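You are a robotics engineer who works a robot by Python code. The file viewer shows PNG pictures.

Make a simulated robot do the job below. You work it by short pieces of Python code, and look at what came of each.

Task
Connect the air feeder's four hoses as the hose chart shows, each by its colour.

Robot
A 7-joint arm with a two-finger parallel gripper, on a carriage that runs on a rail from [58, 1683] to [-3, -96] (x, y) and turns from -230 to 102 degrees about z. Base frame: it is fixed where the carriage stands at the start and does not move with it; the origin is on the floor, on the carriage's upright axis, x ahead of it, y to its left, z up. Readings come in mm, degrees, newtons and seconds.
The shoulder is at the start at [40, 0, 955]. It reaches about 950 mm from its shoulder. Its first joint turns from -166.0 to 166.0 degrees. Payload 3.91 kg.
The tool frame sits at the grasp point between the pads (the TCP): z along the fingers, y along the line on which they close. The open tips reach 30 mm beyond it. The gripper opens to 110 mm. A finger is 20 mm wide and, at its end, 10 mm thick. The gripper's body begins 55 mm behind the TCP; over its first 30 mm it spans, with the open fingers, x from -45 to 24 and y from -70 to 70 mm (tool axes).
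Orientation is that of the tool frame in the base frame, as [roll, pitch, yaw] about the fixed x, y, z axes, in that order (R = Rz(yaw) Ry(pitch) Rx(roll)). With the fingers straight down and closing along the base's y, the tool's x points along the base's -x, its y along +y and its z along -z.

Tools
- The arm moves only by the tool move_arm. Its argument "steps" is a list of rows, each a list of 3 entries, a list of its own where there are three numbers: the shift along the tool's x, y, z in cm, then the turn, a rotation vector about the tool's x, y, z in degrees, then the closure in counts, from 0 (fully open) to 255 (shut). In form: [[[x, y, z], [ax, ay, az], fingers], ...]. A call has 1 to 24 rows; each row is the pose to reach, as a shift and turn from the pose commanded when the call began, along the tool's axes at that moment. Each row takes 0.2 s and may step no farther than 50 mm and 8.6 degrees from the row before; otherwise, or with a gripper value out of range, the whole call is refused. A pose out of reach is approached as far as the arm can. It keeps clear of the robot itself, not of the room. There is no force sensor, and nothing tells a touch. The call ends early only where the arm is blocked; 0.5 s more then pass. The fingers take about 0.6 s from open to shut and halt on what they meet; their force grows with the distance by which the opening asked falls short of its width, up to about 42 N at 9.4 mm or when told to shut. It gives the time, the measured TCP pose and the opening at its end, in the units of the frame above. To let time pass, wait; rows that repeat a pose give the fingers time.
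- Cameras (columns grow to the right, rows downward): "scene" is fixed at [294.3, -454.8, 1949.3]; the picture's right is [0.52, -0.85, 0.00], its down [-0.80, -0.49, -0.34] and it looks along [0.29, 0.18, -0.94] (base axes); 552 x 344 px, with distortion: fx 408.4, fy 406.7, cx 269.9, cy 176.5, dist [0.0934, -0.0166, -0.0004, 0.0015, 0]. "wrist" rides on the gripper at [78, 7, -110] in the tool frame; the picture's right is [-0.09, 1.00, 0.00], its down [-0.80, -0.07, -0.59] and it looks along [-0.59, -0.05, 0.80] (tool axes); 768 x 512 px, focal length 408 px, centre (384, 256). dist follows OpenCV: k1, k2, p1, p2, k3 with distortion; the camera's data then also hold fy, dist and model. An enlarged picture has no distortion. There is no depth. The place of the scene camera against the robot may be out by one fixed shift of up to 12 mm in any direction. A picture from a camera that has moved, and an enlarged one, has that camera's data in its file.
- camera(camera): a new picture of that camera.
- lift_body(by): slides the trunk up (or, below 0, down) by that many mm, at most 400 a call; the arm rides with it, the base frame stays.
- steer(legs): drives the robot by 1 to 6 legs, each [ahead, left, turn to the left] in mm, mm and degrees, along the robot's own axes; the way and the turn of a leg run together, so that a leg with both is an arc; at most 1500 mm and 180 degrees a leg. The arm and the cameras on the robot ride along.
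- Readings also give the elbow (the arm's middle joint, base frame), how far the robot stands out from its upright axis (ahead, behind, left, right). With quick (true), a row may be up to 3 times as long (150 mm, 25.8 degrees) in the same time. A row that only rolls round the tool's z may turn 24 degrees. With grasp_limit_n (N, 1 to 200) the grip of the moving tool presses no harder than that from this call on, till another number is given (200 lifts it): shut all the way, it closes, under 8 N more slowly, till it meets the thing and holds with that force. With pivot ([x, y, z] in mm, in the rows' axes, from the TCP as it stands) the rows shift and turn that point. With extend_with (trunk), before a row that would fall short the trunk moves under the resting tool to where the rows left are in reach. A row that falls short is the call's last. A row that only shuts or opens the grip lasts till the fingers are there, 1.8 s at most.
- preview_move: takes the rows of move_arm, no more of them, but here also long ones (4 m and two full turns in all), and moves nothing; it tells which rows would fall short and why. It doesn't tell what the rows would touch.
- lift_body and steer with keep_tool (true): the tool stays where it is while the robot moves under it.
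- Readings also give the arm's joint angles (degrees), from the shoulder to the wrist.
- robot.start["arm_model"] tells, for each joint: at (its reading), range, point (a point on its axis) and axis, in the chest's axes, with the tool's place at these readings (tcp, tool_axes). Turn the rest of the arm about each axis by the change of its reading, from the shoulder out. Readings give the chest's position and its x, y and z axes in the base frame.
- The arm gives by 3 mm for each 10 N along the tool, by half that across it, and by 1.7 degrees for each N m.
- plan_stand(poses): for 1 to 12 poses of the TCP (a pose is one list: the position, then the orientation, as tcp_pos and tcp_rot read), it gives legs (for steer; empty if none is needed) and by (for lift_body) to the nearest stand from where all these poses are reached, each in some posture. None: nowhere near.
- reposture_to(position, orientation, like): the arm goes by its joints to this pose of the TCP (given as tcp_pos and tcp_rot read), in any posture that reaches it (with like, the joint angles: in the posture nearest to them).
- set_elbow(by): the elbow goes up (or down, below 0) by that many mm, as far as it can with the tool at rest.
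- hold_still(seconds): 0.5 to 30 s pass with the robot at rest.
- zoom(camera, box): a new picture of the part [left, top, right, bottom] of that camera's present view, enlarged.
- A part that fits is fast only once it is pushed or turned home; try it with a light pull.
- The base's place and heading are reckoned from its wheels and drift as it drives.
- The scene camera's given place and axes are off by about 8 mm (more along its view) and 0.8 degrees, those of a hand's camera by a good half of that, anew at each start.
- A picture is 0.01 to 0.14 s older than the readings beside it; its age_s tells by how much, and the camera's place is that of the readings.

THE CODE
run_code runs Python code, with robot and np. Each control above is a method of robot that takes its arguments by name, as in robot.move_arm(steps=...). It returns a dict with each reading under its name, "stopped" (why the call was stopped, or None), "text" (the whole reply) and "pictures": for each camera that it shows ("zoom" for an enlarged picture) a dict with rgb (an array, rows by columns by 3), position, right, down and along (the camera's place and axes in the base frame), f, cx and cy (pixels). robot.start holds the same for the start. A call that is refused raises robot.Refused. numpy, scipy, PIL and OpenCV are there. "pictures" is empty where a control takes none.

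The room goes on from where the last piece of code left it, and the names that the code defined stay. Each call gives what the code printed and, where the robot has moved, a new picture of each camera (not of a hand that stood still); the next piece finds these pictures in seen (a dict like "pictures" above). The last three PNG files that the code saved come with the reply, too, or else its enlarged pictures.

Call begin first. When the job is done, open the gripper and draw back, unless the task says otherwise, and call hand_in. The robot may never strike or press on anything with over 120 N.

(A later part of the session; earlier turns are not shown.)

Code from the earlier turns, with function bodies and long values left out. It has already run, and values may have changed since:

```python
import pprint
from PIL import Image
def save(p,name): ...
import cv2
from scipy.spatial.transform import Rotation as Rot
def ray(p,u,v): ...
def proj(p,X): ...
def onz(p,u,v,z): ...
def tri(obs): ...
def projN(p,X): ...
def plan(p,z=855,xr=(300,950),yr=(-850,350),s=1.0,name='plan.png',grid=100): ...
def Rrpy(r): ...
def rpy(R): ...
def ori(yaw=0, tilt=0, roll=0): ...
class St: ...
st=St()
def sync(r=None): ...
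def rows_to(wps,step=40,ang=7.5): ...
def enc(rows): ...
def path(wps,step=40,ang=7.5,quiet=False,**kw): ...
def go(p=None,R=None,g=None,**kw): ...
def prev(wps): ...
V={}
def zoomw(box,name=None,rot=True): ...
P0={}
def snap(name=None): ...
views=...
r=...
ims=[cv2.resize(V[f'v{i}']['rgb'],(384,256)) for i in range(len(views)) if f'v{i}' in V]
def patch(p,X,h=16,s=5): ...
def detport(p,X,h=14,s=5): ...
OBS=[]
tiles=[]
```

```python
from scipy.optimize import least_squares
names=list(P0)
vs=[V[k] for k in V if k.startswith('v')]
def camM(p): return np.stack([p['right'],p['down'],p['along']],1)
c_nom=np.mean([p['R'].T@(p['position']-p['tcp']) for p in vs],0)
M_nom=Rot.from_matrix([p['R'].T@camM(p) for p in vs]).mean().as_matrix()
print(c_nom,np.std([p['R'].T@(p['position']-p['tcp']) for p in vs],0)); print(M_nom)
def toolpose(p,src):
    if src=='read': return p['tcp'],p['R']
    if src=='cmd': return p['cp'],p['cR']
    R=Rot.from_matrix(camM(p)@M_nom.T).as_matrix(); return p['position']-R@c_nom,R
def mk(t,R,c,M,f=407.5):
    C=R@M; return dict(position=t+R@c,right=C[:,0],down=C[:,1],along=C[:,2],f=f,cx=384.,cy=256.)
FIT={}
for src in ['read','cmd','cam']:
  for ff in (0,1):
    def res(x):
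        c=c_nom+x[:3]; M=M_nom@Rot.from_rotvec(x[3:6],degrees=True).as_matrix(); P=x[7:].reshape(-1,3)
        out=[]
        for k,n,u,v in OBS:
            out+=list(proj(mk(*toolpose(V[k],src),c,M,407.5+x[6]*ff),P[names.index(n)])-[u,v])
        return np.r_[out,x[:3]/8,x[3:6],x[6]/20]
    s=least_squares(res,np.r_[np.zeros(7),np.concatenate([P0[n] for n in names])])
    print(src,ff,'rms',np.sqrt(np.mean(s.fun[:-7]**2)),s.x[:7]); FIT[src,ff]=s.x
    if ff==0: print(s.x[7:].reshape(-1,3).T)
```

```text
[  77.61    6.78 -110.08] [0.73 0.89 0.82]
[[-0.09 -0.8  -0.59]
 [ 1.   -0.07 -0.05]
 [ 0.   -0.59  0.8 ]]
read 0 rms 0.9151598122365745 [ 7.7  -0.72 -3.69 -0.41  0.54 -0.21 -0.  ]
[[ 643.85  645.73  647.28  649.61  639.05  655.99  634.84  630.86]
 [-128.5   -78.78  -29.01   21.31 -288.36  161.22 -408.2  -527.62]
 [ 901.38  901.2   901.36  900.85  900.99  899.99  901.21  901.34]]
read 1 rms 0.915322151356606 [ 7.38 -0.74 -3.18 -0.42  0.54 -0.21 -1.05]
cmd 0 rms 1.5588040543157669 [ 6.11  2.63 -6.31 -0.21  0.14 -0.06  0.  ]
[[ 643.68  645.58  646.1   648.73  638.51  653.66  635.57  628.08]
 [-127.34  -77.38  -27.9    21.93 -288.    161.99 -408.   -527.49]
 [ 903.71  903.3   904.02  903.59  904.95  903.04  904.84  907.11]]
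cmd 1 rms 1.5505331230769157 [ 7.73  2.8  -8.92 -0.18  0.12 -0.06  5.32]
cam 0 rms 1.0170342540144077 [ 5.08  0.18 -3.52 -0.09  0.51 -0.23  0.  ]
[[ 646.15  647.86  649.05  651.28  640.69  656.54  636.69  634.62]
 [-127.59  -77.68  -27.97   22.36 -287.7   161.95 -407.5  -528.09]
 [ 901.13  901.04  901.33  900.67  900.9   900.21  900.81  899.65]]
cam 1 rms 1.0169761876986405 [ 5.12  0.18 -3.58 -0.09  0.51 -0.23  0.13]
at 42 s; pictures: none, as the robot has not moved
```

```python
def avgpose(p):
    t1,R1=toolpose(p,'read'); t2,R2=toolpose(p,'cam')
    return (t1+t2)/2,Rot.from_matrix([R1,R2]).mean().as_matrix()
keys=sorted({o[0] for o in OBS}); AP={k:avgpose(V[k]) for k in keys}
def res(x):
    c=c_nom+x[:3]; M=M_nom@Rot.from_rotvec(x[3:6],degrees=True).as_matrix(); P=x[6:30].reshape(-1,3); D=x[30:].reshape(-1,6)
    cams={k:mk(AP[k][0]+D[i,:3],Rot.from_rotvec(D[i,3:],degrees=True).as_matrix()@AP[k][1],c,M) for i,k in enumerate(keys)}
    out=[]
    for k,n,u,v in OBS: out+=list((proj(cams[k],P[names.index(n)])-[u,v])/0.2)
    return np.r_[out,x[:3]/4,x[3:6]/0.5,(D[:,:3]/0.5).ravel(),(D[:,3:]/0.1).ravel()]
s=least_squares(res,np.r_[np.zeros(6),np.concatenate([P0[n] for n in names]),np.zeros(6*len(keys))])
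x=s.x; print(x[:6],np.sqrt(np.diag(np.linalg.inv(s.jac.T@s.jac)))[:9]); print('rms px',0.2*np.sqrt(np.mean(s.fun[:2*len(OBS)]**2)),np.std(x[30:].reshape(-1,6),0))
PORT={n:x[6:30].reshape(-1,3)[i] for i,n in enumerate(names)}; pprint.pprint(PORT)
c_cal=c_nom+x[:3]; M_cal=M_nom@Rot.from_rotvec(x[3:6],degrees=True).as_matrix()
PP=np.array(list(PORT.values())); print('slope deg',np.degrees(np.arctan(np.polyfit(PP[:,1],PP[:,0],1)[0])))
TC=mk(np.zeros(3),np.eye(3),c_cal,M_cal)
for X in [(10,-55,30),(-10,-55,30),(10,55,30),(-10,55,30)]: print(X,proj(TC,X),proj(mk(np.zeros(3),np.eye(3),c_nom,M_nom),X))
z1=zoomw([180,180,300,260],'z0.png'); z2=zoomw([480,160,600,240],'z1.png'); print(z1['f'],z1['cx'],z1['cy'],z2['f'],z2['cx'],z2['cy'])
```

```text
[ 6.52  0.45 -3.77 -0.24  0.49 -0.22] [0.66 0.55 0.95 0.11 0.07 0.05 0.48 0.53 0.98]
rms px 0.059941586334465086 [0.34 0.44 0.32 0.03 0.03 0.04]
{'A': array([648.83, -27.87, 900.86]),
 'B': array([647.19, -77.79, 900.76]),
 'C': array([ 645.33, -127.7 ,  900.92]),
 'CLAMP': array([ 639.84, -287.56,  900.84]),
 'FEED': array([ 635.43, -407.35,  901.08]),
 'OUT': array([655.82, 162.19, 900.33]),
 'P': array([650.83,  22.25, 900.54]),
 'RETURN': array([ 631.58, -527.14,  900.93])}
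slope deg 2.0190118727002844
(10, -55, 30) [241.4  199.05] [238.66 191.23]
(-10, -55, 30) [254.87 240.33] [253.17 234.72]
(10, 55, 30) [520.89 178.51] [530.47 167.83]
(-10, 55, 30) [515.06 222.41] [524.16 214.57]
2608.0 1305.6 486.4 2608.0 -614.4 614.4
at 42 s; pictures: z0.png, z1.png
```

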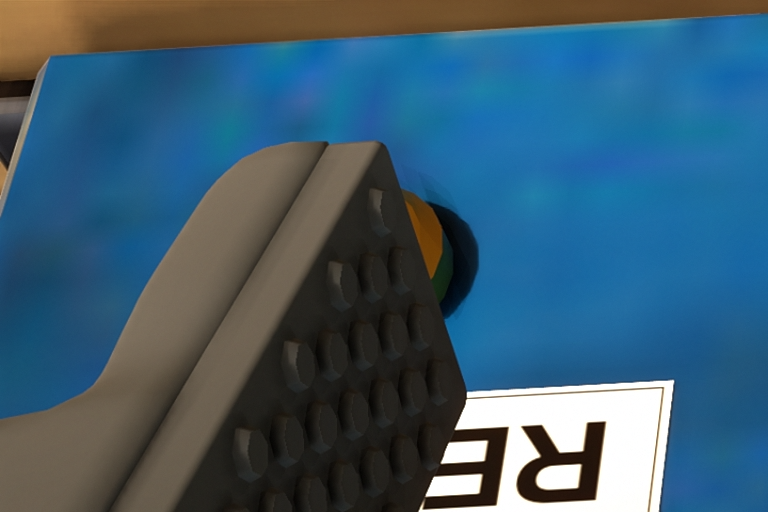

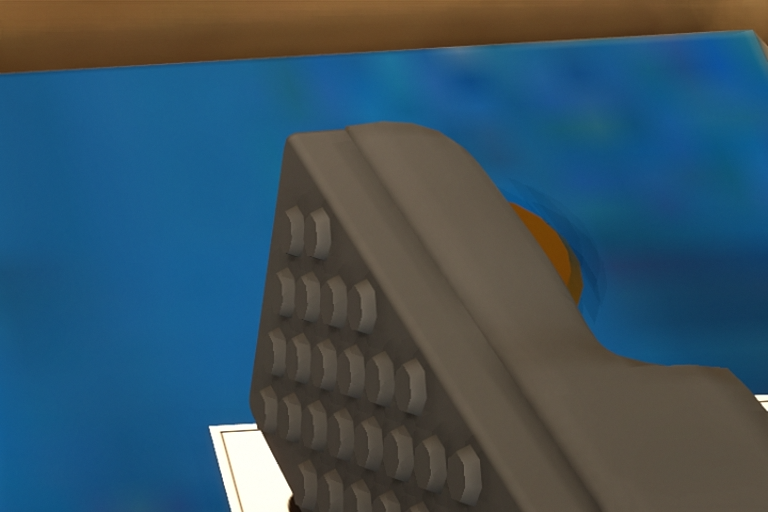

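```python
def cal(p):
    "calibrated copy of a wrist picture (also enlarged ones)"
    t,R=avgpose(p); q=dict(p); C=R@M_cal
    q.update(position=t+R@c_cal,right=C[:,0],down=C[:,1],along=C[:,2],t=t,Rt=R); return q
def intool(p):
    q=dict(p); q.update(position=c_cal,right=M_cal[:,0],down=M_cal[:,1],along=M_cal[:,2]); return q
ims=[plan(cal(V[k]),z=860,xr=(570,635),yr=(-30,60),s=5,name=None,grid=10) for k in ['v0','v1','v2','v4','v6','v8']]
Image.fromarray(np.vstack([np.hstack(ims[:3]),np.hstack(ims[3:])])).save('m.png')
path([([520,-200,1040],ori(20,20)),([590,0,1000],ori(90,20))])
p=snap('y0')
```

```text
t 45.2 tcp [588.8, 1.1, 998.6] err [-1.2  1.1 -1.4] angerr [0.3  0.09 0.13] open 110.0 q [29.0, 33.2, 45.9, 84.9, -3.6, 66.7, -77.8]
at 45 s; pictures: scene, wrist, m.png
```

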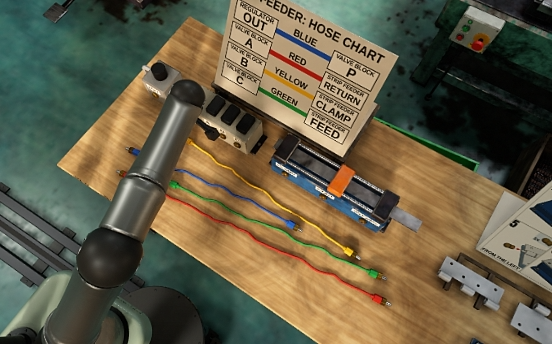

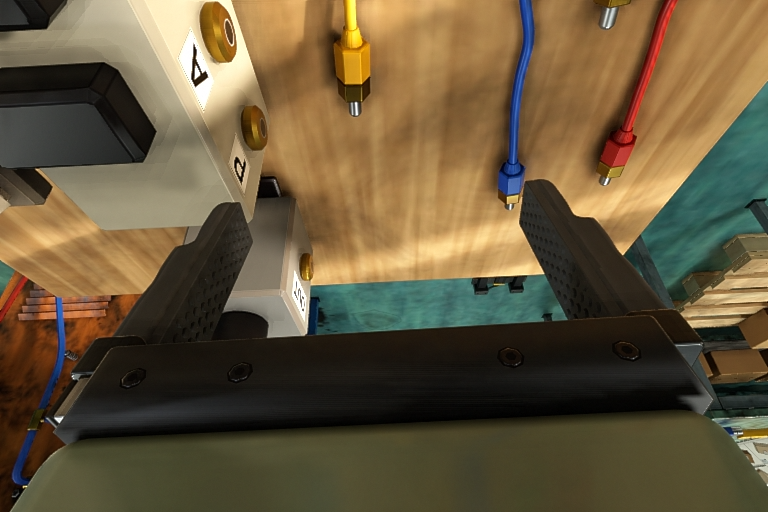

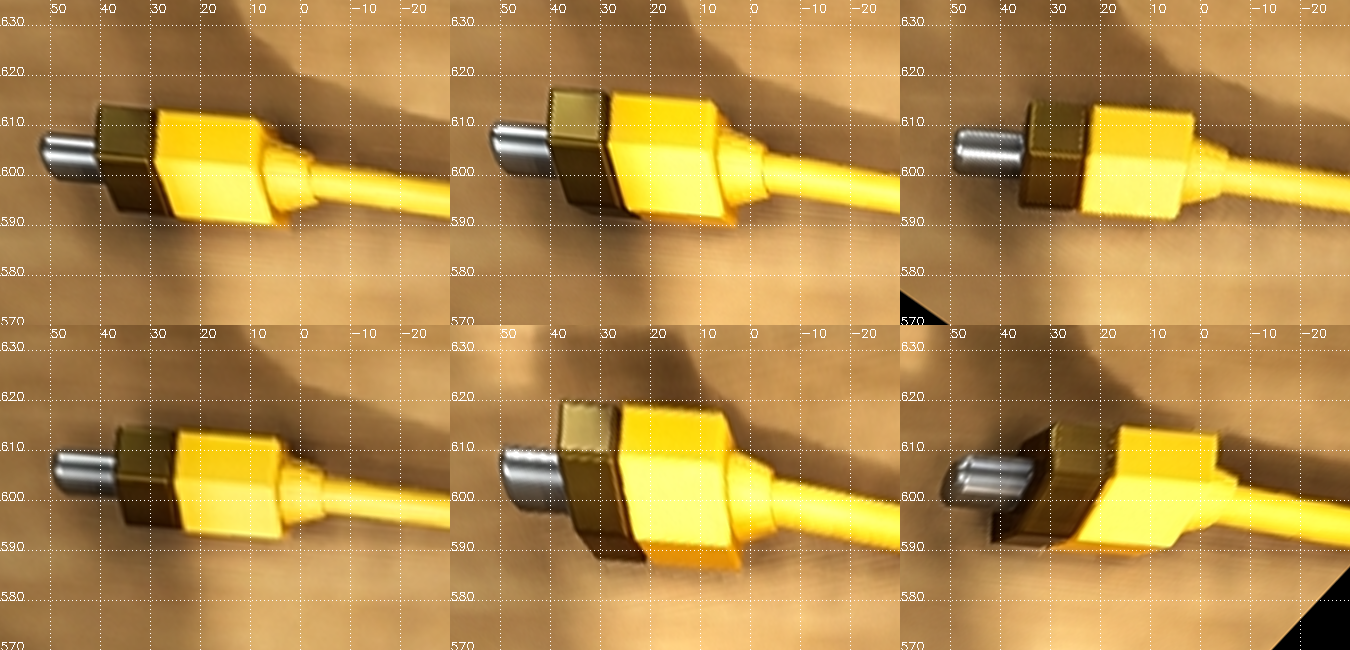

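```python
def ncc(a,b):
    a=cv2.cvtColor(a,cv2.COLOR_RGB2GRAY).astype(np.float32);b=cv2.cvtColor(b,cv2.COLOR_RGB2GRAY).astype(np.float32)
    a=cv2.GaussianBlur(a,(0,0),1.5)-cv2.GaussianBlur(a,(0,0),8);b=cv2.GaussianBlur(b,(0,0),1.5)-cv2.GaussianBlur(b,(0,0),8)
    return (a*b).sum()/np.sqrt((a*a).sum()*(b*b).sum())
for ka,kb,xr,yr in [('v4','v6',(610,655),(-140,-40)),('v0','y0',(530,585),(10,70)),('v7','v10',(580,640),(80,180)),('v18','v14',(595,640),(-480,-350))]:
    zs=np.arange(842,860,0.5); sc=[ncc(plan(cal(V[ka]),z,xr,yr,2,None,0),plan(cal(V[kb]),z,xr,yr,2,None,0)) for z in zs]
    print(ka,kb,zs[np.argmax(sc)],max(sc))
def elev(p,x0,yr,zr,s=2,grid=20):
    ys=np.arange(yr[1],yr[0],-1/s); zs=np.arange(zr[1],zr[0],-1/s); Z,Y=np.meshgrid(zs,ys,indexing='ij')
    u,v=projN(p,np.stack([x0+Y*np.tan(np.radians(2.02)),Y,Z],-1))
    im=cv2.remap(p['rgb'],u.astype(np.float32),v.astype(np.float32),cv2.INTER_CUBIC)
    for z in range(int(np.ceil(zr[0]/grid))*grid,int(zr[1]),grid):
        r=int((zr[1]-z)*s); im[r:r+1,::4]=255; cv2.putText(im,str(z),(0,r),0,0.4,(255,0,0),1)
    return im
Image.fromarray(np.vstack([elev(cal(V[k]),658,(-350,220),(830,1000)) for k in ['v4','a'] if 'cp' in V[k] or True])).save('m.png')
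zoomw([290,10,420,130],'z0.png');
```

```text
v4 v6 849.5 0.9257972
v0 y0 843.5 0.23679668
v7 v10 848.5 0.8264001
v18 v14 859.5 0.93208164
at 45 s; pictures: m.png, z0.png
```

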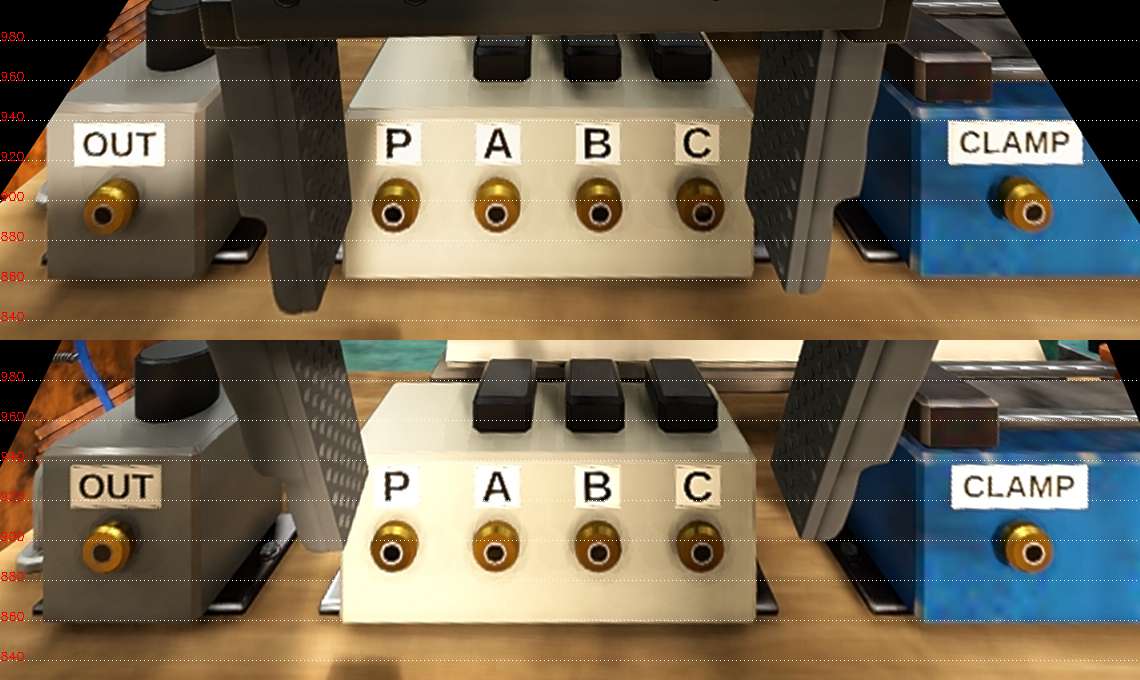

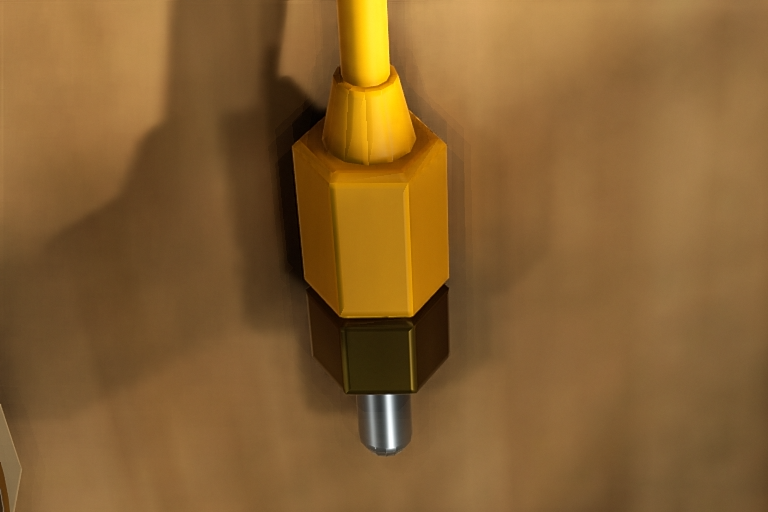

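```python
def meas():
    p=snap(); return avgpose(p)
def settle(p,R,n=3,tol=0.9,verbose=True):
    p=np.array(p,float)
    for i in range(n):
        t,Rm=meas(); e=p-t; ea=Rot.from_matrix(R@Rm.T).as_rotvec(degrees=True)
        if verbose: print('  settle',e,ea)
        if np.abs(e).max()<tol and np.abs(ea).max()<0.5: break
        go(st.p+0.8*e,Rot.from_rotvec(0.7*ea,degrees=True).as_matrix()@st.R,quiet=True)
    return t,Rm
Rp=ori(-2,15)
path([([600,16,990],Rp,255),([622,16,930],Rp,255)])
for i in range(3):
    go(); t,R=meas(); print(t-st.p)
settle([624,16,930],Rp,n=4);
```

```text
t 48.6 tcp [620.3, 18.3, 928.4] err [-1.7  2.3 -1.6] angerr [0.39 0.09 0.2 ] open 0.0 q [0.5, 29.1, 16.0, 93.1, -15.6, 45.2, 24.0]
t 48.9 tcp [620.3, 18.3, 928.5] err [-1.7  2.3 -1.5] angerr [0.39 0.09 0.2 ] open 0.0 q [0.5, 29.0, 16.0, 93.1, -15.6, 45.2, 23.9]
[-1.79  2.27 -0.91]
t 49.2 tcp [620.2, 18.2, 928.6] err [-1.8  2.2 -1.4] angerr [0.39 0.09 0.2 ] open 0.0 q [0.5, 29.0, 16.0, 93.1, -15.6, 45.2, 23.9]
[-1.89  2.17 -0.81]
t 49.5 tcp [620.2, 18.2, 928.6] err [-1.8  2.2 -1.4] angerr [0.39 0.09 0.2 ] open 0.0 q [0.5, 29.0, 16.0, 93.1, -15.6, 45.2, 23.9]
[-1.88  2.17 -0.8 ]
  settle [ 3.88 -2.17  0.8 ] [-0.43 -0.09 -0.16]
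  settle [-0.39 -1.21 -0.65] [0.05 0.3  0.12]
  settle [-0.39  0.53  0.96] [0.12 0.2  0.17]
  settle [ 0.08  0.48 -0.81] [-0.12 -0.5   0.16]
at 52 s; pictures: scene, wrist
```

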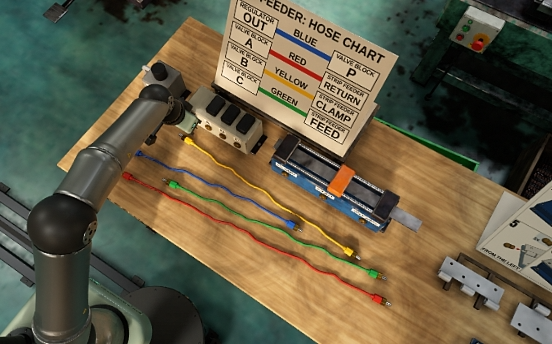

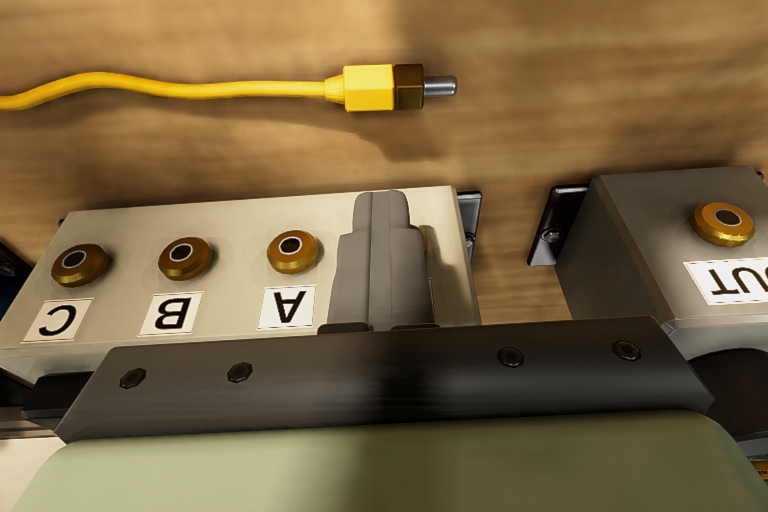

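```python
go(st.p+[0,0,-43],step=12); settle([624,14,886.5],Rp)
save(snap(),'a.png')
go(st.p+[-42,0,0],step=7)
go(st.p+[6,0,0],step=7); go(st.p+[0,0,70],step=20)
```

```text
t 53.0 tcp [625.3, 15.9, 887.1] err [ 0.76  1.8  -0.14] angerr [ 0.27  0.17 -0.  ] open 0.0 q [-0.6, 32.4, 14.3, 94.7, -17.2, 40.3, 25.3]
  settle [-1.01 -1.65 -0.38] [-0.01 -0.07 -0.19]
  settle [-1.15 -1.65 -1.19] [-0.01  0.01 -0.17]
  settle [ 1.32 -0.22  0.64] [ 0.02 -0.01 -0.17]
t 56.2 tcp [582.6, 14.7, 885.2] err [ 0.73  3.41 -1.29] angerr [ 0.37  0.11 -0.1 ] open 0.0 q [-0.9, 27.2, 13.8, 103.7, -17.1, 36.4, 27.2]
t 56.8 tcp [589.2, 14.0, 886.0] err [ 1.33  2.71 -0.49] angerr [ 0.37  0.11 -0.1 ] open 0.0 q [-0.9, 27.9, 13.8, 102.5, -17.0, 36.9, 26.9]
t 58.1 tcp [588.7, 12.9, 957.7] err [0.83 1.61 1.21] angerr [ 0.37  0.11 -0.1 ] open 0.0 q [0.6, 22.6, 15.6, 97.9, -13.6, 46.4, 23.5]
at 58 s; pictures: scene, wrist, a.png
```

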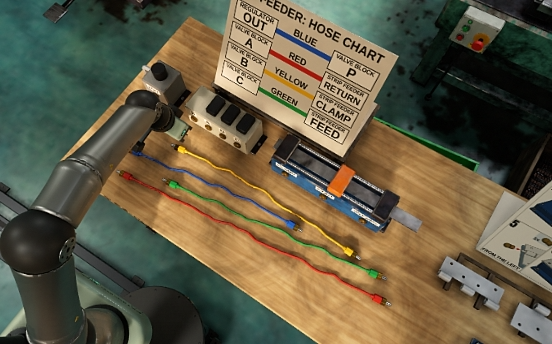

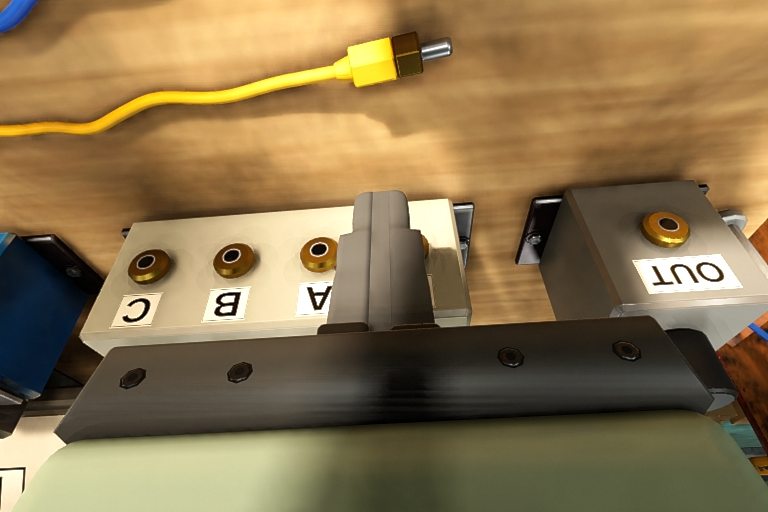

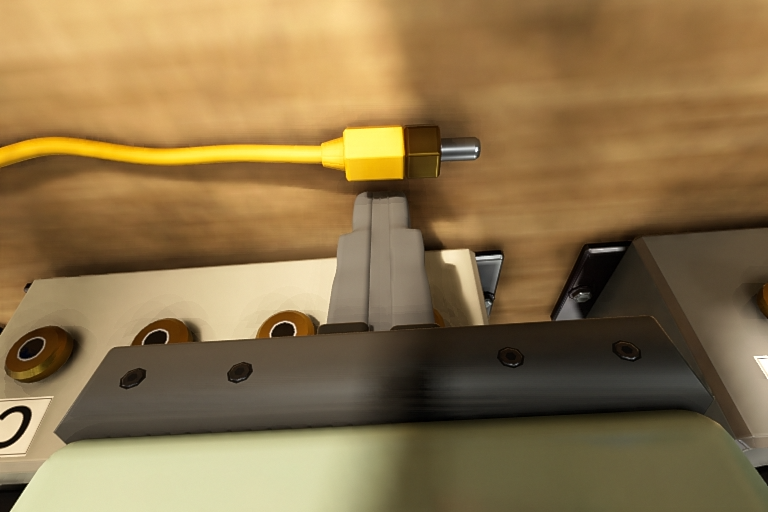

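```python
pa=cal(snap('y1'))
im1=plan(pa,z=860,xr=(540,600),yr=(-20,60),s=8,name=None,grid=10)
path([([575,20,990],Rp,150),([566,25,950],ori(98,15),150)])
pb=cal(snap('y2'))
im2=plan(pb,z=860,xr=(540,600),yr=(-20,60),s=8,name=None,grid=10)
Image.fromarray(np.hstack([im1,im2])).save('m.png')
```

```text
t 61.4 tcp [566.9, 27.4, 949.9] err [ 0.9  2.4 -0.1] angerr [ 0.21 -0.07  0.07] open 45.5 q [24.8, 33.5, 44.7, 91.5, -8.9, 61.8, -79.7]
at 61 s; pictures: scene, wrist, m.png
```

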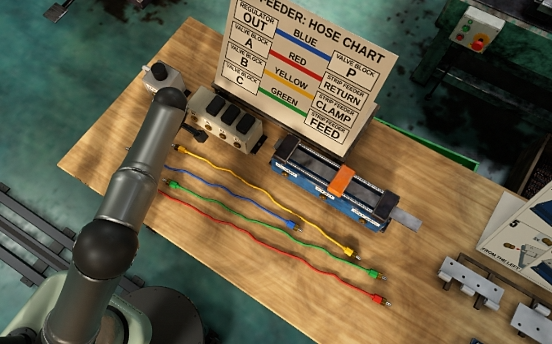

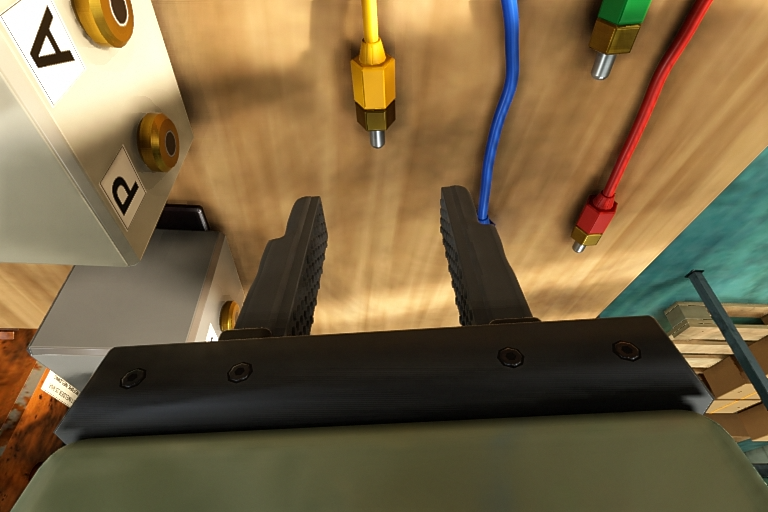

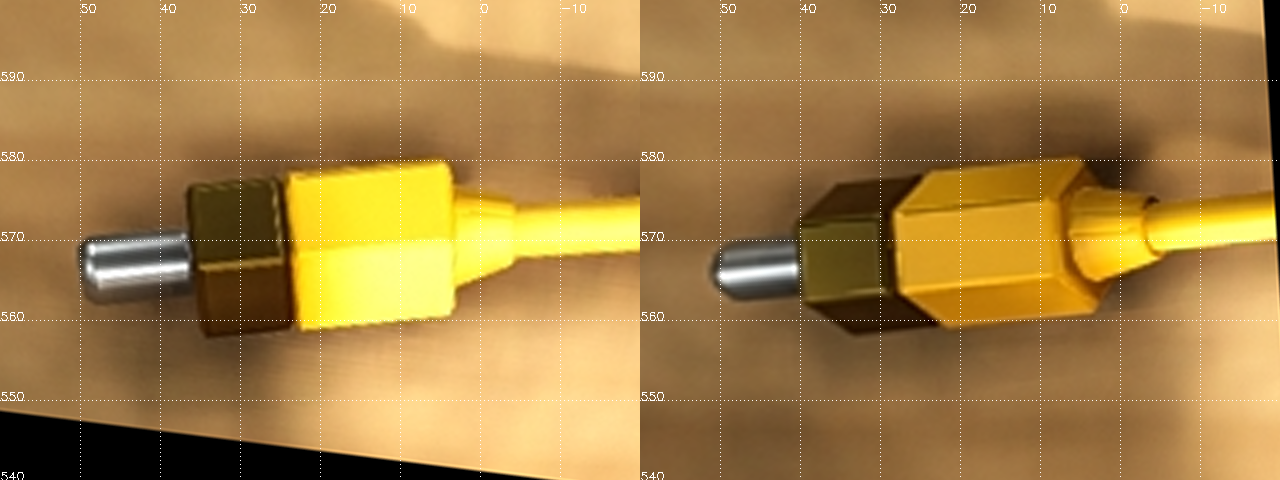

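```python
TILT=12; ZAX=859.4; BACK=21; DEEP=25
def grasp_pose(face,head):
    a=np.array([np.cos(np.radians(head)),np.sin(np.radians(head)),0]); R=ori(head,TILT)
    G=np.array([face[0],face[1],ZAX])-BACK*a
    return G-DEEP*R[:,2],R
def plug_lines(F,A,U):
    "wire model: F face centre, A axis, U = normal of a flat"
    A=A/np.linalg.norm(A); U=U-A*(U@A); U/=np.linalg.norm(U); W=np.cross(U,A); L=[]
    def ring(s,r,n,off=0): return [F+s*A+r*(np.cos(t)*W+np.sin(t)*U) for t in np.linspace(0,2*np.pi,n+1)+off]
    for s in (0,-12,-31.5): L.append(ring(s,9.7,6))
    for a,b in zip(ring(0,9.7,6),ring(-31.5,9.7,6)): L.append([a,b])
    L.append(ring(13.5,3.9,24)); L.append(ring(15,2.6,24)); L.append(ring(-39.5,4,24))
    L.append([F+3.9*W,F+3.9*W+13.5*A]);L.append([F-3.9*W,F-3.9*W+13.5*A])
    return L
def draw(p,L,im=None,col=(0,255,255)):
    im=p['rgb'].copy() if im is None else im
    for l in L:
        cv2.polylines(im,[np.round(np.array([proj(p,x) for x in l])*8).astype(np.int32)],False,col,1,cv2.LINE_AA,3)
    return im
def hd(h): return np.array([np.cos(np.radians(h)),np.sin(np.radians(h)),0])
face,head=(567.8,34.6),95.4
gp,gR=grasp_pose(face,head)
go(gp+[0,0,22],gR,168,step=15); settle(gp+[0,0,22],gR)
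z=cal(zoomw([290,100,470,220])); Image.fromarray(draw(z,plug_lines(np.r_[face,ZAX],hd(head),np.array([0,0,1.])))).save('a.png')
```

```text
t 62.6 tcp [572.9, 10.5, 904.6] err [ 2.63  1.98 -1.25] angerr [ 0.72 -0.13  0.06] open 37.5 q [23.3, 36.0, 41.0, 94.2, -12.3, 56.2, -77.3]
  settle [-2.54 -2.45  0.91] [-0.65  0.07 -0.08]
  settle [ 0.19 -0.88 -0.48] [ 0.08 -0.11 -0.11]
at 63 s; pictures: scene, wrist, a.png
```

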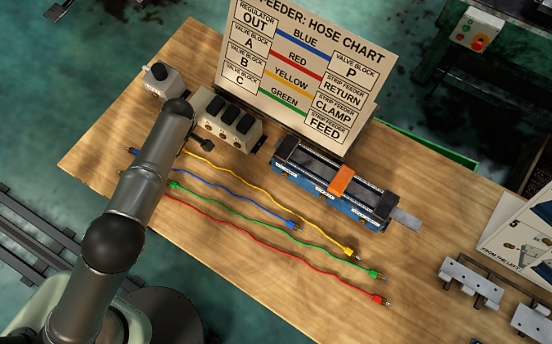

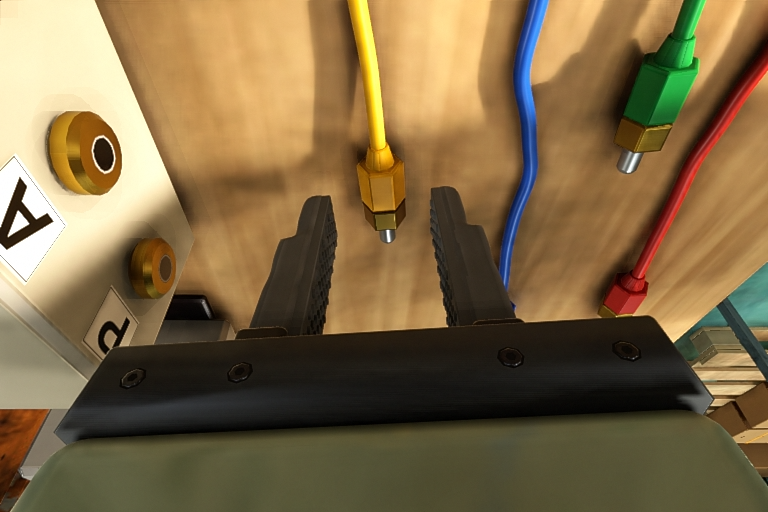

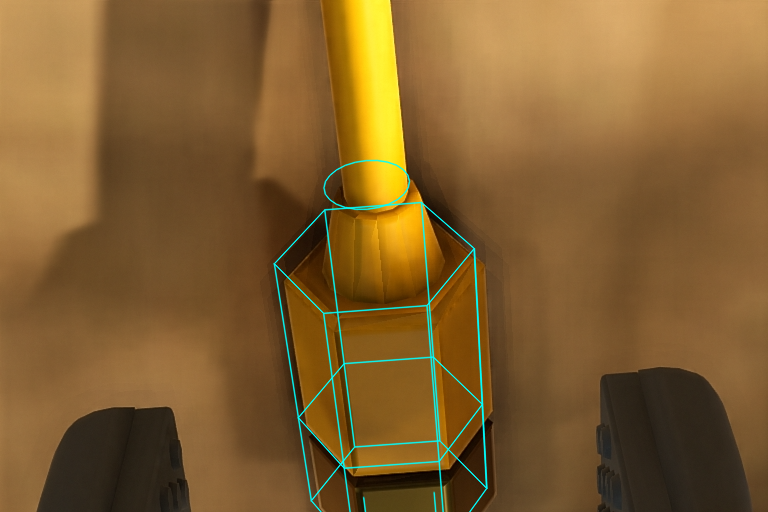

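```python
go(st.p+[0,0,-21],step=8); settle(gp+[-0.7,0.5,0.3],gR,tol=0.8)
go(g=255); go()
p1=zoomw([290,150,470,300],'a.png')
go(st.p+[0,0,40],step=10)
p2=zoomw([290,150,470,300],'b.png')
```

```text
t 64.1 tcp [570.0, 9.0, 885.8] err [1.77 2.44 0.22] angerr [0.35 0.04 0.17] open 37.5 q [22.7, 37.0, 40.0, 95.8, -13.4, 54.0, -76.9]
  settle [-0.37 -0.4  -0.89] [ 0.11 -0.11 -0.08]
  settle [0.2  0.17 0.63] [ 0.09 -0.1  -0.13]
t 65.1 tcp [569.3, 8.7, 883.0] err [ 1.36  2.46 -1.87] angerr [ 0.27  0.21 -0.25] open 17.8 q [22.6, 36.9, 39.8, 96.0, -13.4, 53.7, -76.4]
t 65.4 tcp [569.3, 8.7, 883.1] err [ 1.36  2.46 -1.77] angerr [ 0.27  0.21 -0.25] open 17.8 q [22.6, 36.9, 39.8, 95.9, -13.4, 53.7, -76.4]
t 66.7 tcp [568.6, 7.8, 923.3] err [ 0.66  1.56 -1.57] angerr [ 0.27  0.21 -0.25] open 0.2 q [23.6, 33.9, 41.3, 93.7, -11.4, 58.5, -77.0]
at 67 s; pictures: scene, wrist, a.png, b.png
```

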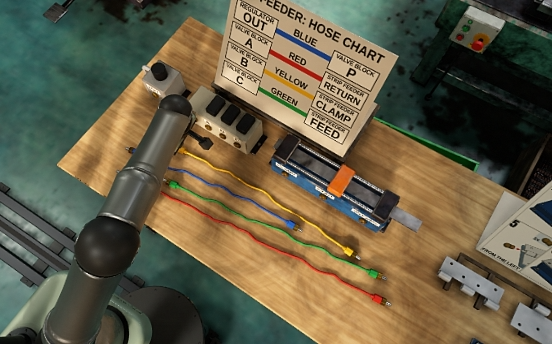

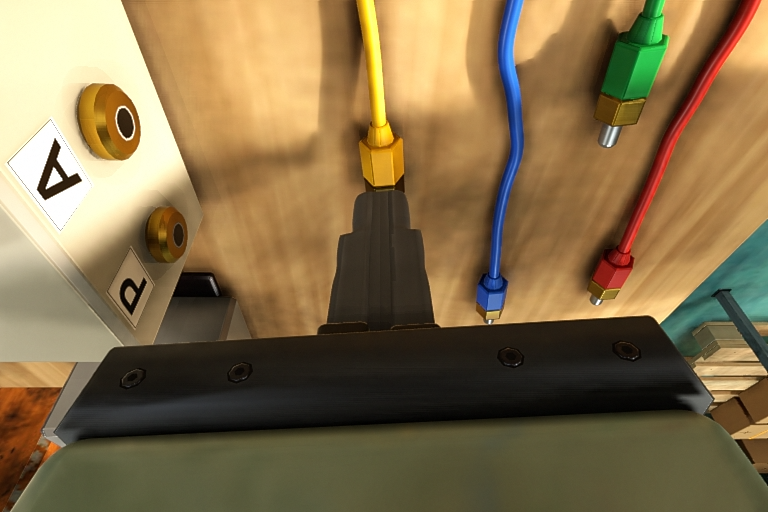

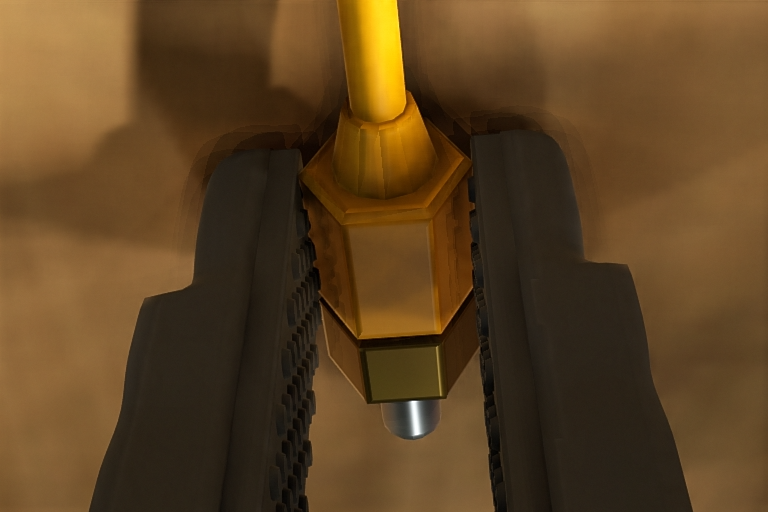

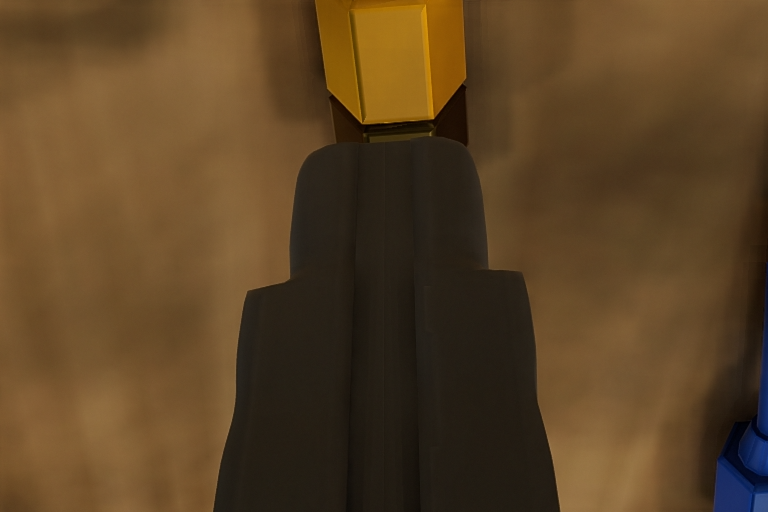

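```python
go(g=168); 
pb=cal(snap()); 
z=cal(zoomw([300,90,460,240]))
im=plan(z,z=ZAX,xr=(545,595),yr=(-20,60),s=10,name=None,grid=10)
Image.fromarray(im).save('m.png')
```

```text
t 67.2 tcp [568.2, 9.2, 924.6] err [ 0.26  2.96 -0.27] angerr [ 0.27  0.21 -0.25] open 38.1 q [23.6, 33.9, 41.3, 93.8, -11.4, 58.5, -77.0]
at 67 s; pictures: scene, wrist, m.png
```

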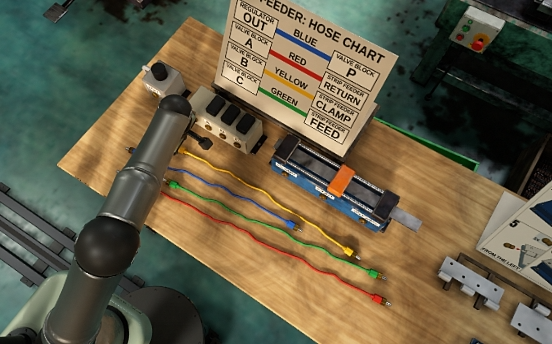

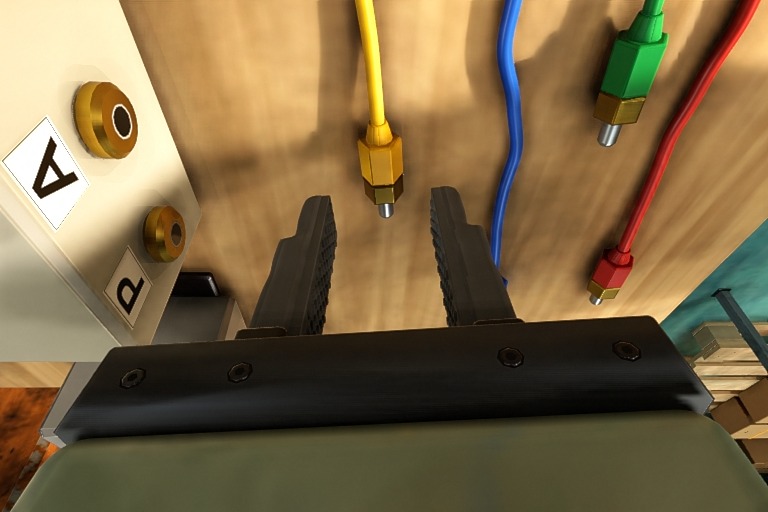

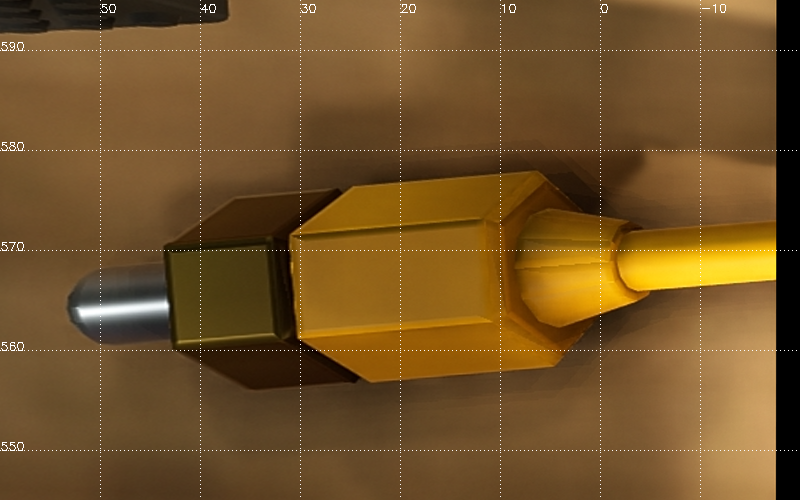

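```python
TILT=3; BACK=19; DEEP=22.8
face,head=(565.6,36.2),95.0
gp,gR=grasp_pose(face,head); print(gp)
go(gp+[0,0,15],gR,168,step=15); settle(gp+[0,0,15],gR)
go(st.p+[0,0,-14],step=7); settle(gp,gR,tol=0.7,n=4)
ims=[zoomw([290,150,470,300])['rgb']]
go(g=255,grasp_limit_n=20); go()
ims.append(zoomw([290,150,470,300])['rgb'])
for i in range(4):
    go(st.p+[0,0,3])
    if i in(1,3): ims.append(zoomw([290,150,470,300])['rgb'])
Image.fromarray(np.vstack([np.hstack(ims[:2]),np.hstack(ims[2:])])).save('m.png')
```

```text
[567.36  16.08 882.17]
t 68.0 tcp [567.8, 20.7, 897.4] err [0.44 4.62 0.23] angerr [0.2  0.02 0.1 ] open 38.1 q [15.7, 34.6, 36.0, 94.6, -19.5, 57.3, -69.4]
  settle [-0.43 -4.01 -0.52] [-0.22 -0.06 -0.09]
  settle [-2.03  0.63  0.1 ] [-0.25 -0.09 -0.09]
  settle [ 0.87  0.44 -0.09] [0.08 0.07 0.3 ]
t 70.0 tcp [566.5, 16.0, 882.0] err [ 1.11  2.62 -0.83] angerr [ 0.33  0.11 -0.18] open 38.1 q [15.6, 35.3, 35.1, 96.0, -20.2, 55.2, -68.8]
  settle [0.36 0.74 0.54] [-0.01  0.02  0.31]
  settle [0.29 0.74 0.39] [-0.01  0.03  0.3 ]
  settle [ 0.13 -0.28 -1.25] [ 0.02  0.1  -0.22]
  settle [ 0.14 -0.12 -1.15] [ 0.03  0.09 -0.22]
t 73.4 tcp [568.5, 16.0, 882.8] err [2.37 1.75 1.15] angerr [ 0.42 -0.14 -0.3 ] open 18.6 q [15.5, 35.3, 35.1, 95.8, -20.2, 55.3, -68.9]
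t 73.6 tcp [568.6, 16.0, 882.8] err [2.47 1.75 1.15] angerr [ 0.42 -0.14 -0.3 ] open 18.6 q [15.5, 35.3, 35.1, 95.7, -20.2, 55.3, -68.9]
t 74.3 tcp [566.7, 16.0, 885.8] err [0.57 1.75 1.15] angerr [ 0.43 -0.24 -0.3 ] open 18.6 q [15.7, 35.0, 35.2, 95.8, -20.0, 55.5, -69.0]
t 74.7 tcp [566.3, 15.8, 888.4] err [0.17 1.55 0.75] angerr [ 0.43 -0.24 -0.3 ] open 18.6 q [15.6, 34.8, 35.4, 95.7, -19.9, 55.9, -69.0]
t 75.3 tcp [566.9, 14.7, 890.4] err [ 0.77  0.45 -0.25] angerr [ 0.42 -0.14 -0.3 ] open 18.6 q [15.8, 34.6, 35.4, 95.4, -19.7, 56.3, -69.2]
t 75.9 tcp [567.5, 14.1, 893.7] err [ 1.37 -0.15  0.05] angerr [ 0.42 -0.14 -0.3 ] open 18.6 q [15.8, 34.5, 35.5, 95.3, -19.6, 56.6, -69.3]
at 76 s; pictures: scene, wrist, m.png
```

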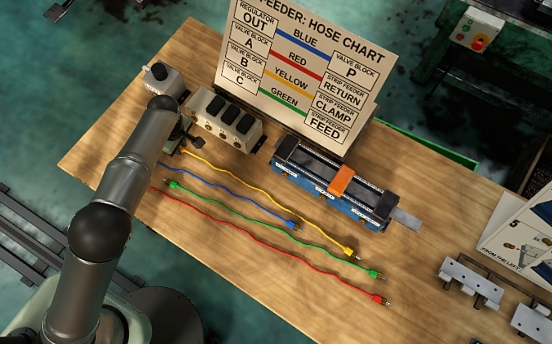

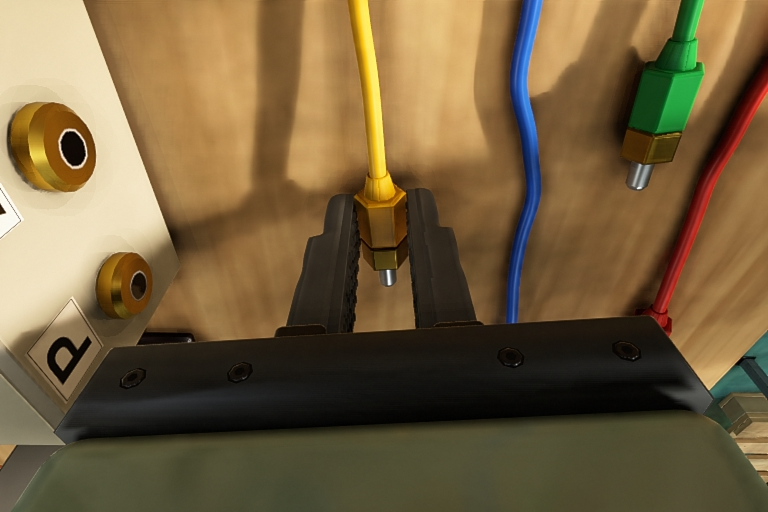

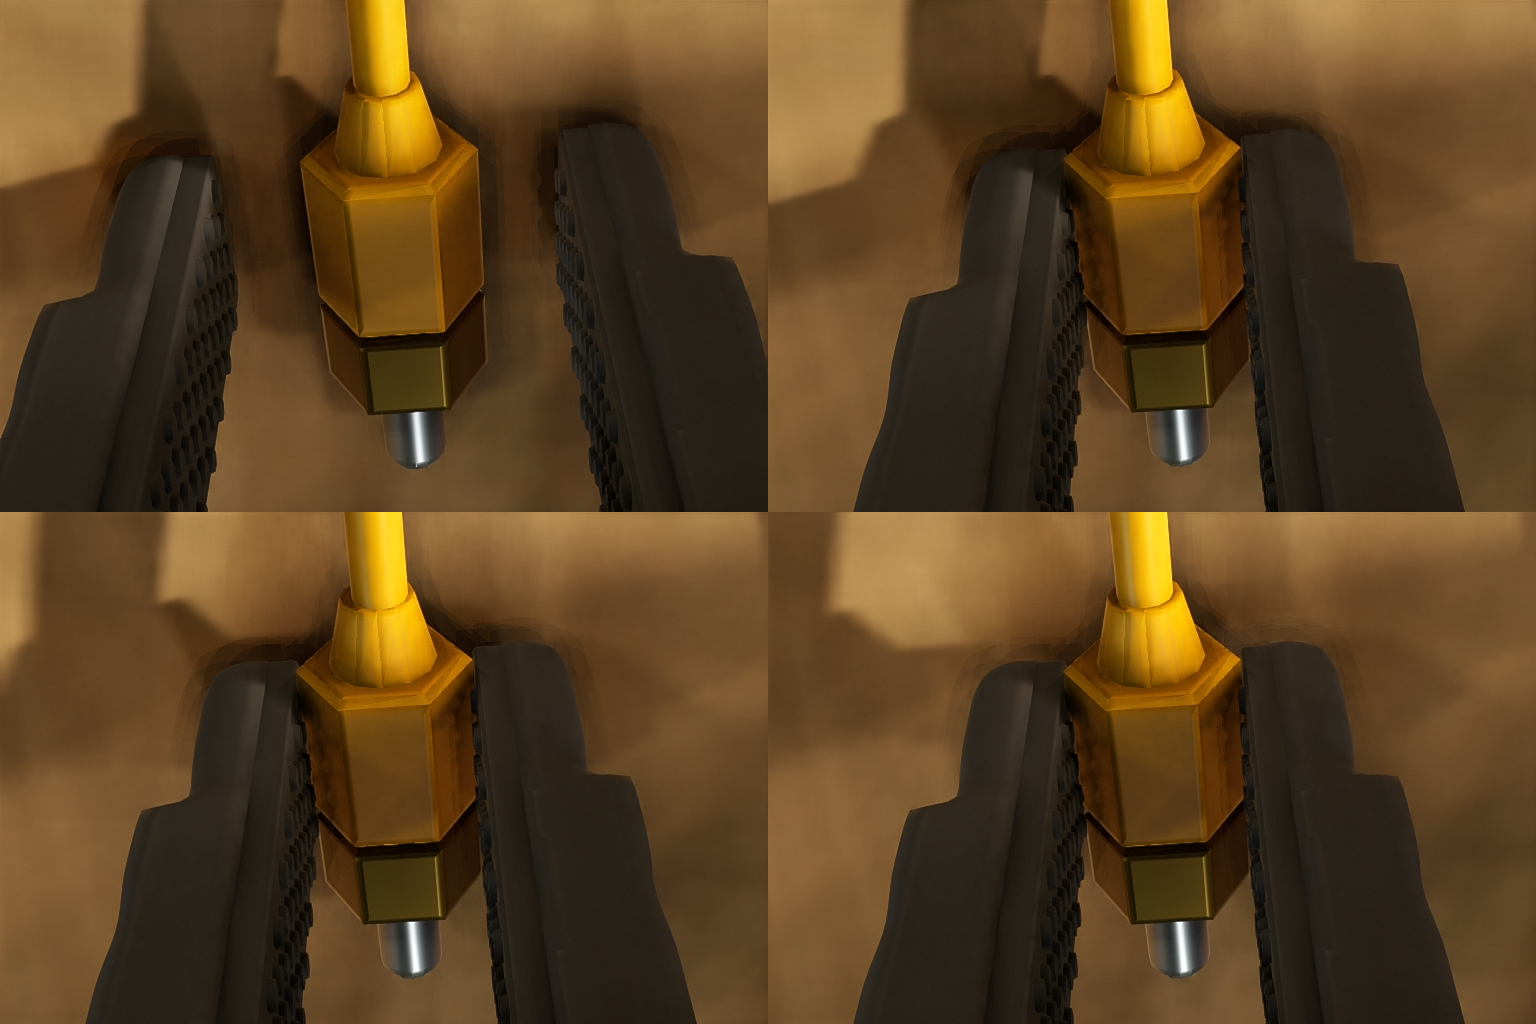

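```python
BOX=[290,150,470,330]
def inhand(name=None):
    z=zoomw(BOX,name); return z
h0=inhand()
go(st.p+[0,0,40],step=10)
path([([570,-30,935],ori(50,TILT)),([580,-75.5,926],ori(-2,TILT))],step=15,ang=5)
h1=inhand()
Image.fromarray(np.hstack([h0['rgb'],h1['rgb']])).save('m.png'); print(h1['f'],h1['cx'],h1['cy'],h1['rgb'].shape)
```

```text
t 77.0 tcp [567.8, 13.8, 934.6] err [ 1.67 -0.45  0.95] angerr [ 0.42 -0.14 -0.3 ] open 18.6 q [17.8, 31.9, 38.4, 92.8, -18.5, 61.8, -69.9]
t 81.4 tcp [580.7, -73.6, 926.8] err [0.7 1.9 0.8] angerr [ 0.29 -0.31 -0.08] open 18.6 q [8.9, 27.4, 13.8, 94.8, -7.7, 55.5, 9.4]
1159.1 395.4 301.5 (512, 768, 3)
at 81 s; pictures: scene, wrist, m.png
```

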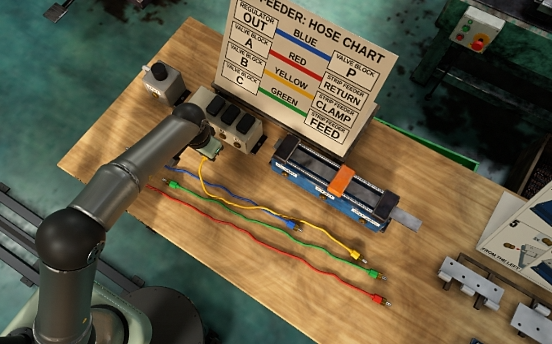

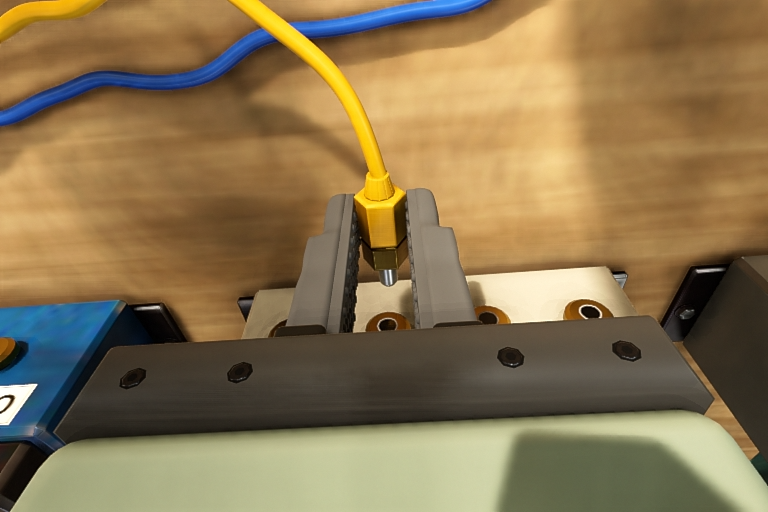

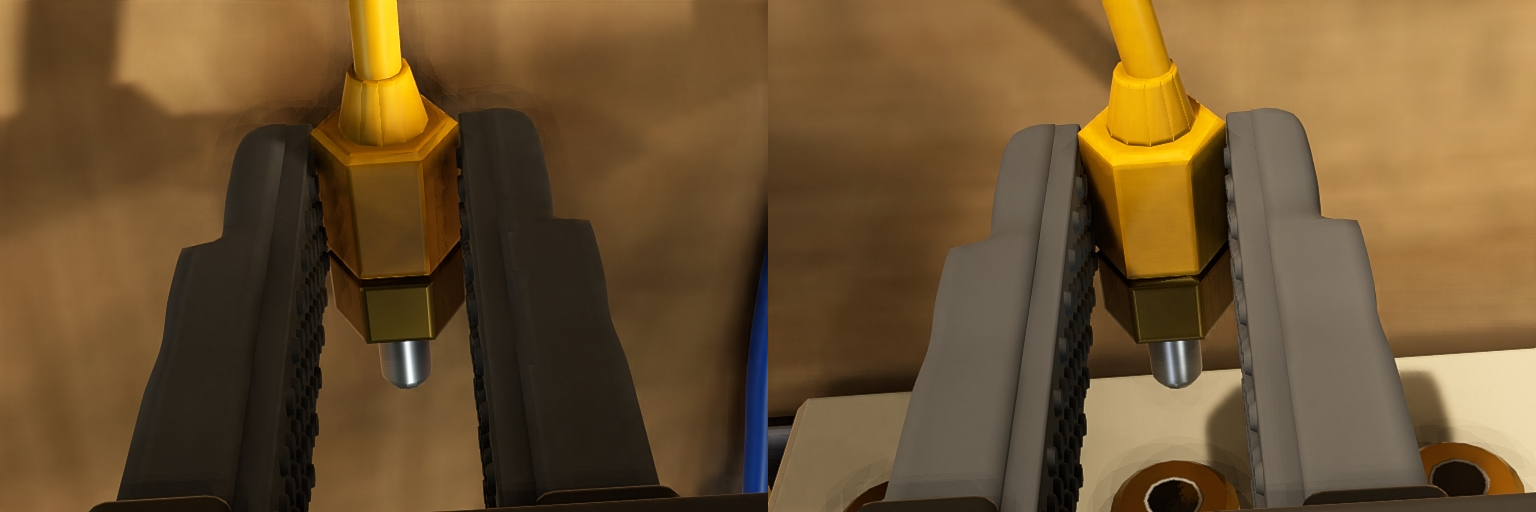

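```python
def plug_tool(x,tilt=None):
    "x: dx,dy,dz, roll,pitch,yaw relative to the nominal hold"
    t=np.radians(TILT if tilt is None else tilt)
    A=np.array([-np.cos(t),0,np.sin(t)]);U=np.array([-np.sin(t),0,-np.cos(t)]);W=np.cross(U,A)
    Q=Rot.from_rotvec(x[3]*A+x[4]*W+x[5]*U,degrees=True).as_matrix()
    G=np.array([0,0,DEEP])+x[0]*A+x[1]*W+x[2]*U
    return G+BACK*(Q@A),Q@A,Q@U
def mpt(F,A,U,s,r,deg):
    W=np.cross(U,A); return F+s*A+r*(np.cos(np.radians(deg))*W+np.sin(np.radians(deg))*U)
T1=intool(h1)
im=draw(T1,plug_lines(*plug_tool([0,0,-0.6,0,0,0])))
Image.fromarray(cv2.resize(im[40:420,250:520],None,fx=2.5,fy=2.5,interpolation=cv2.INTER_CUBIC)).save('a.png')
Image.fromarray(cv2.resize(h1['rgb'][40:420,250:520],None,fx=2.5,fy=2.5,interpolation=cv2.INTER_CUBIC)).save('b.png')
```

```text
at 81 s; pictures: a.png, b.png
```

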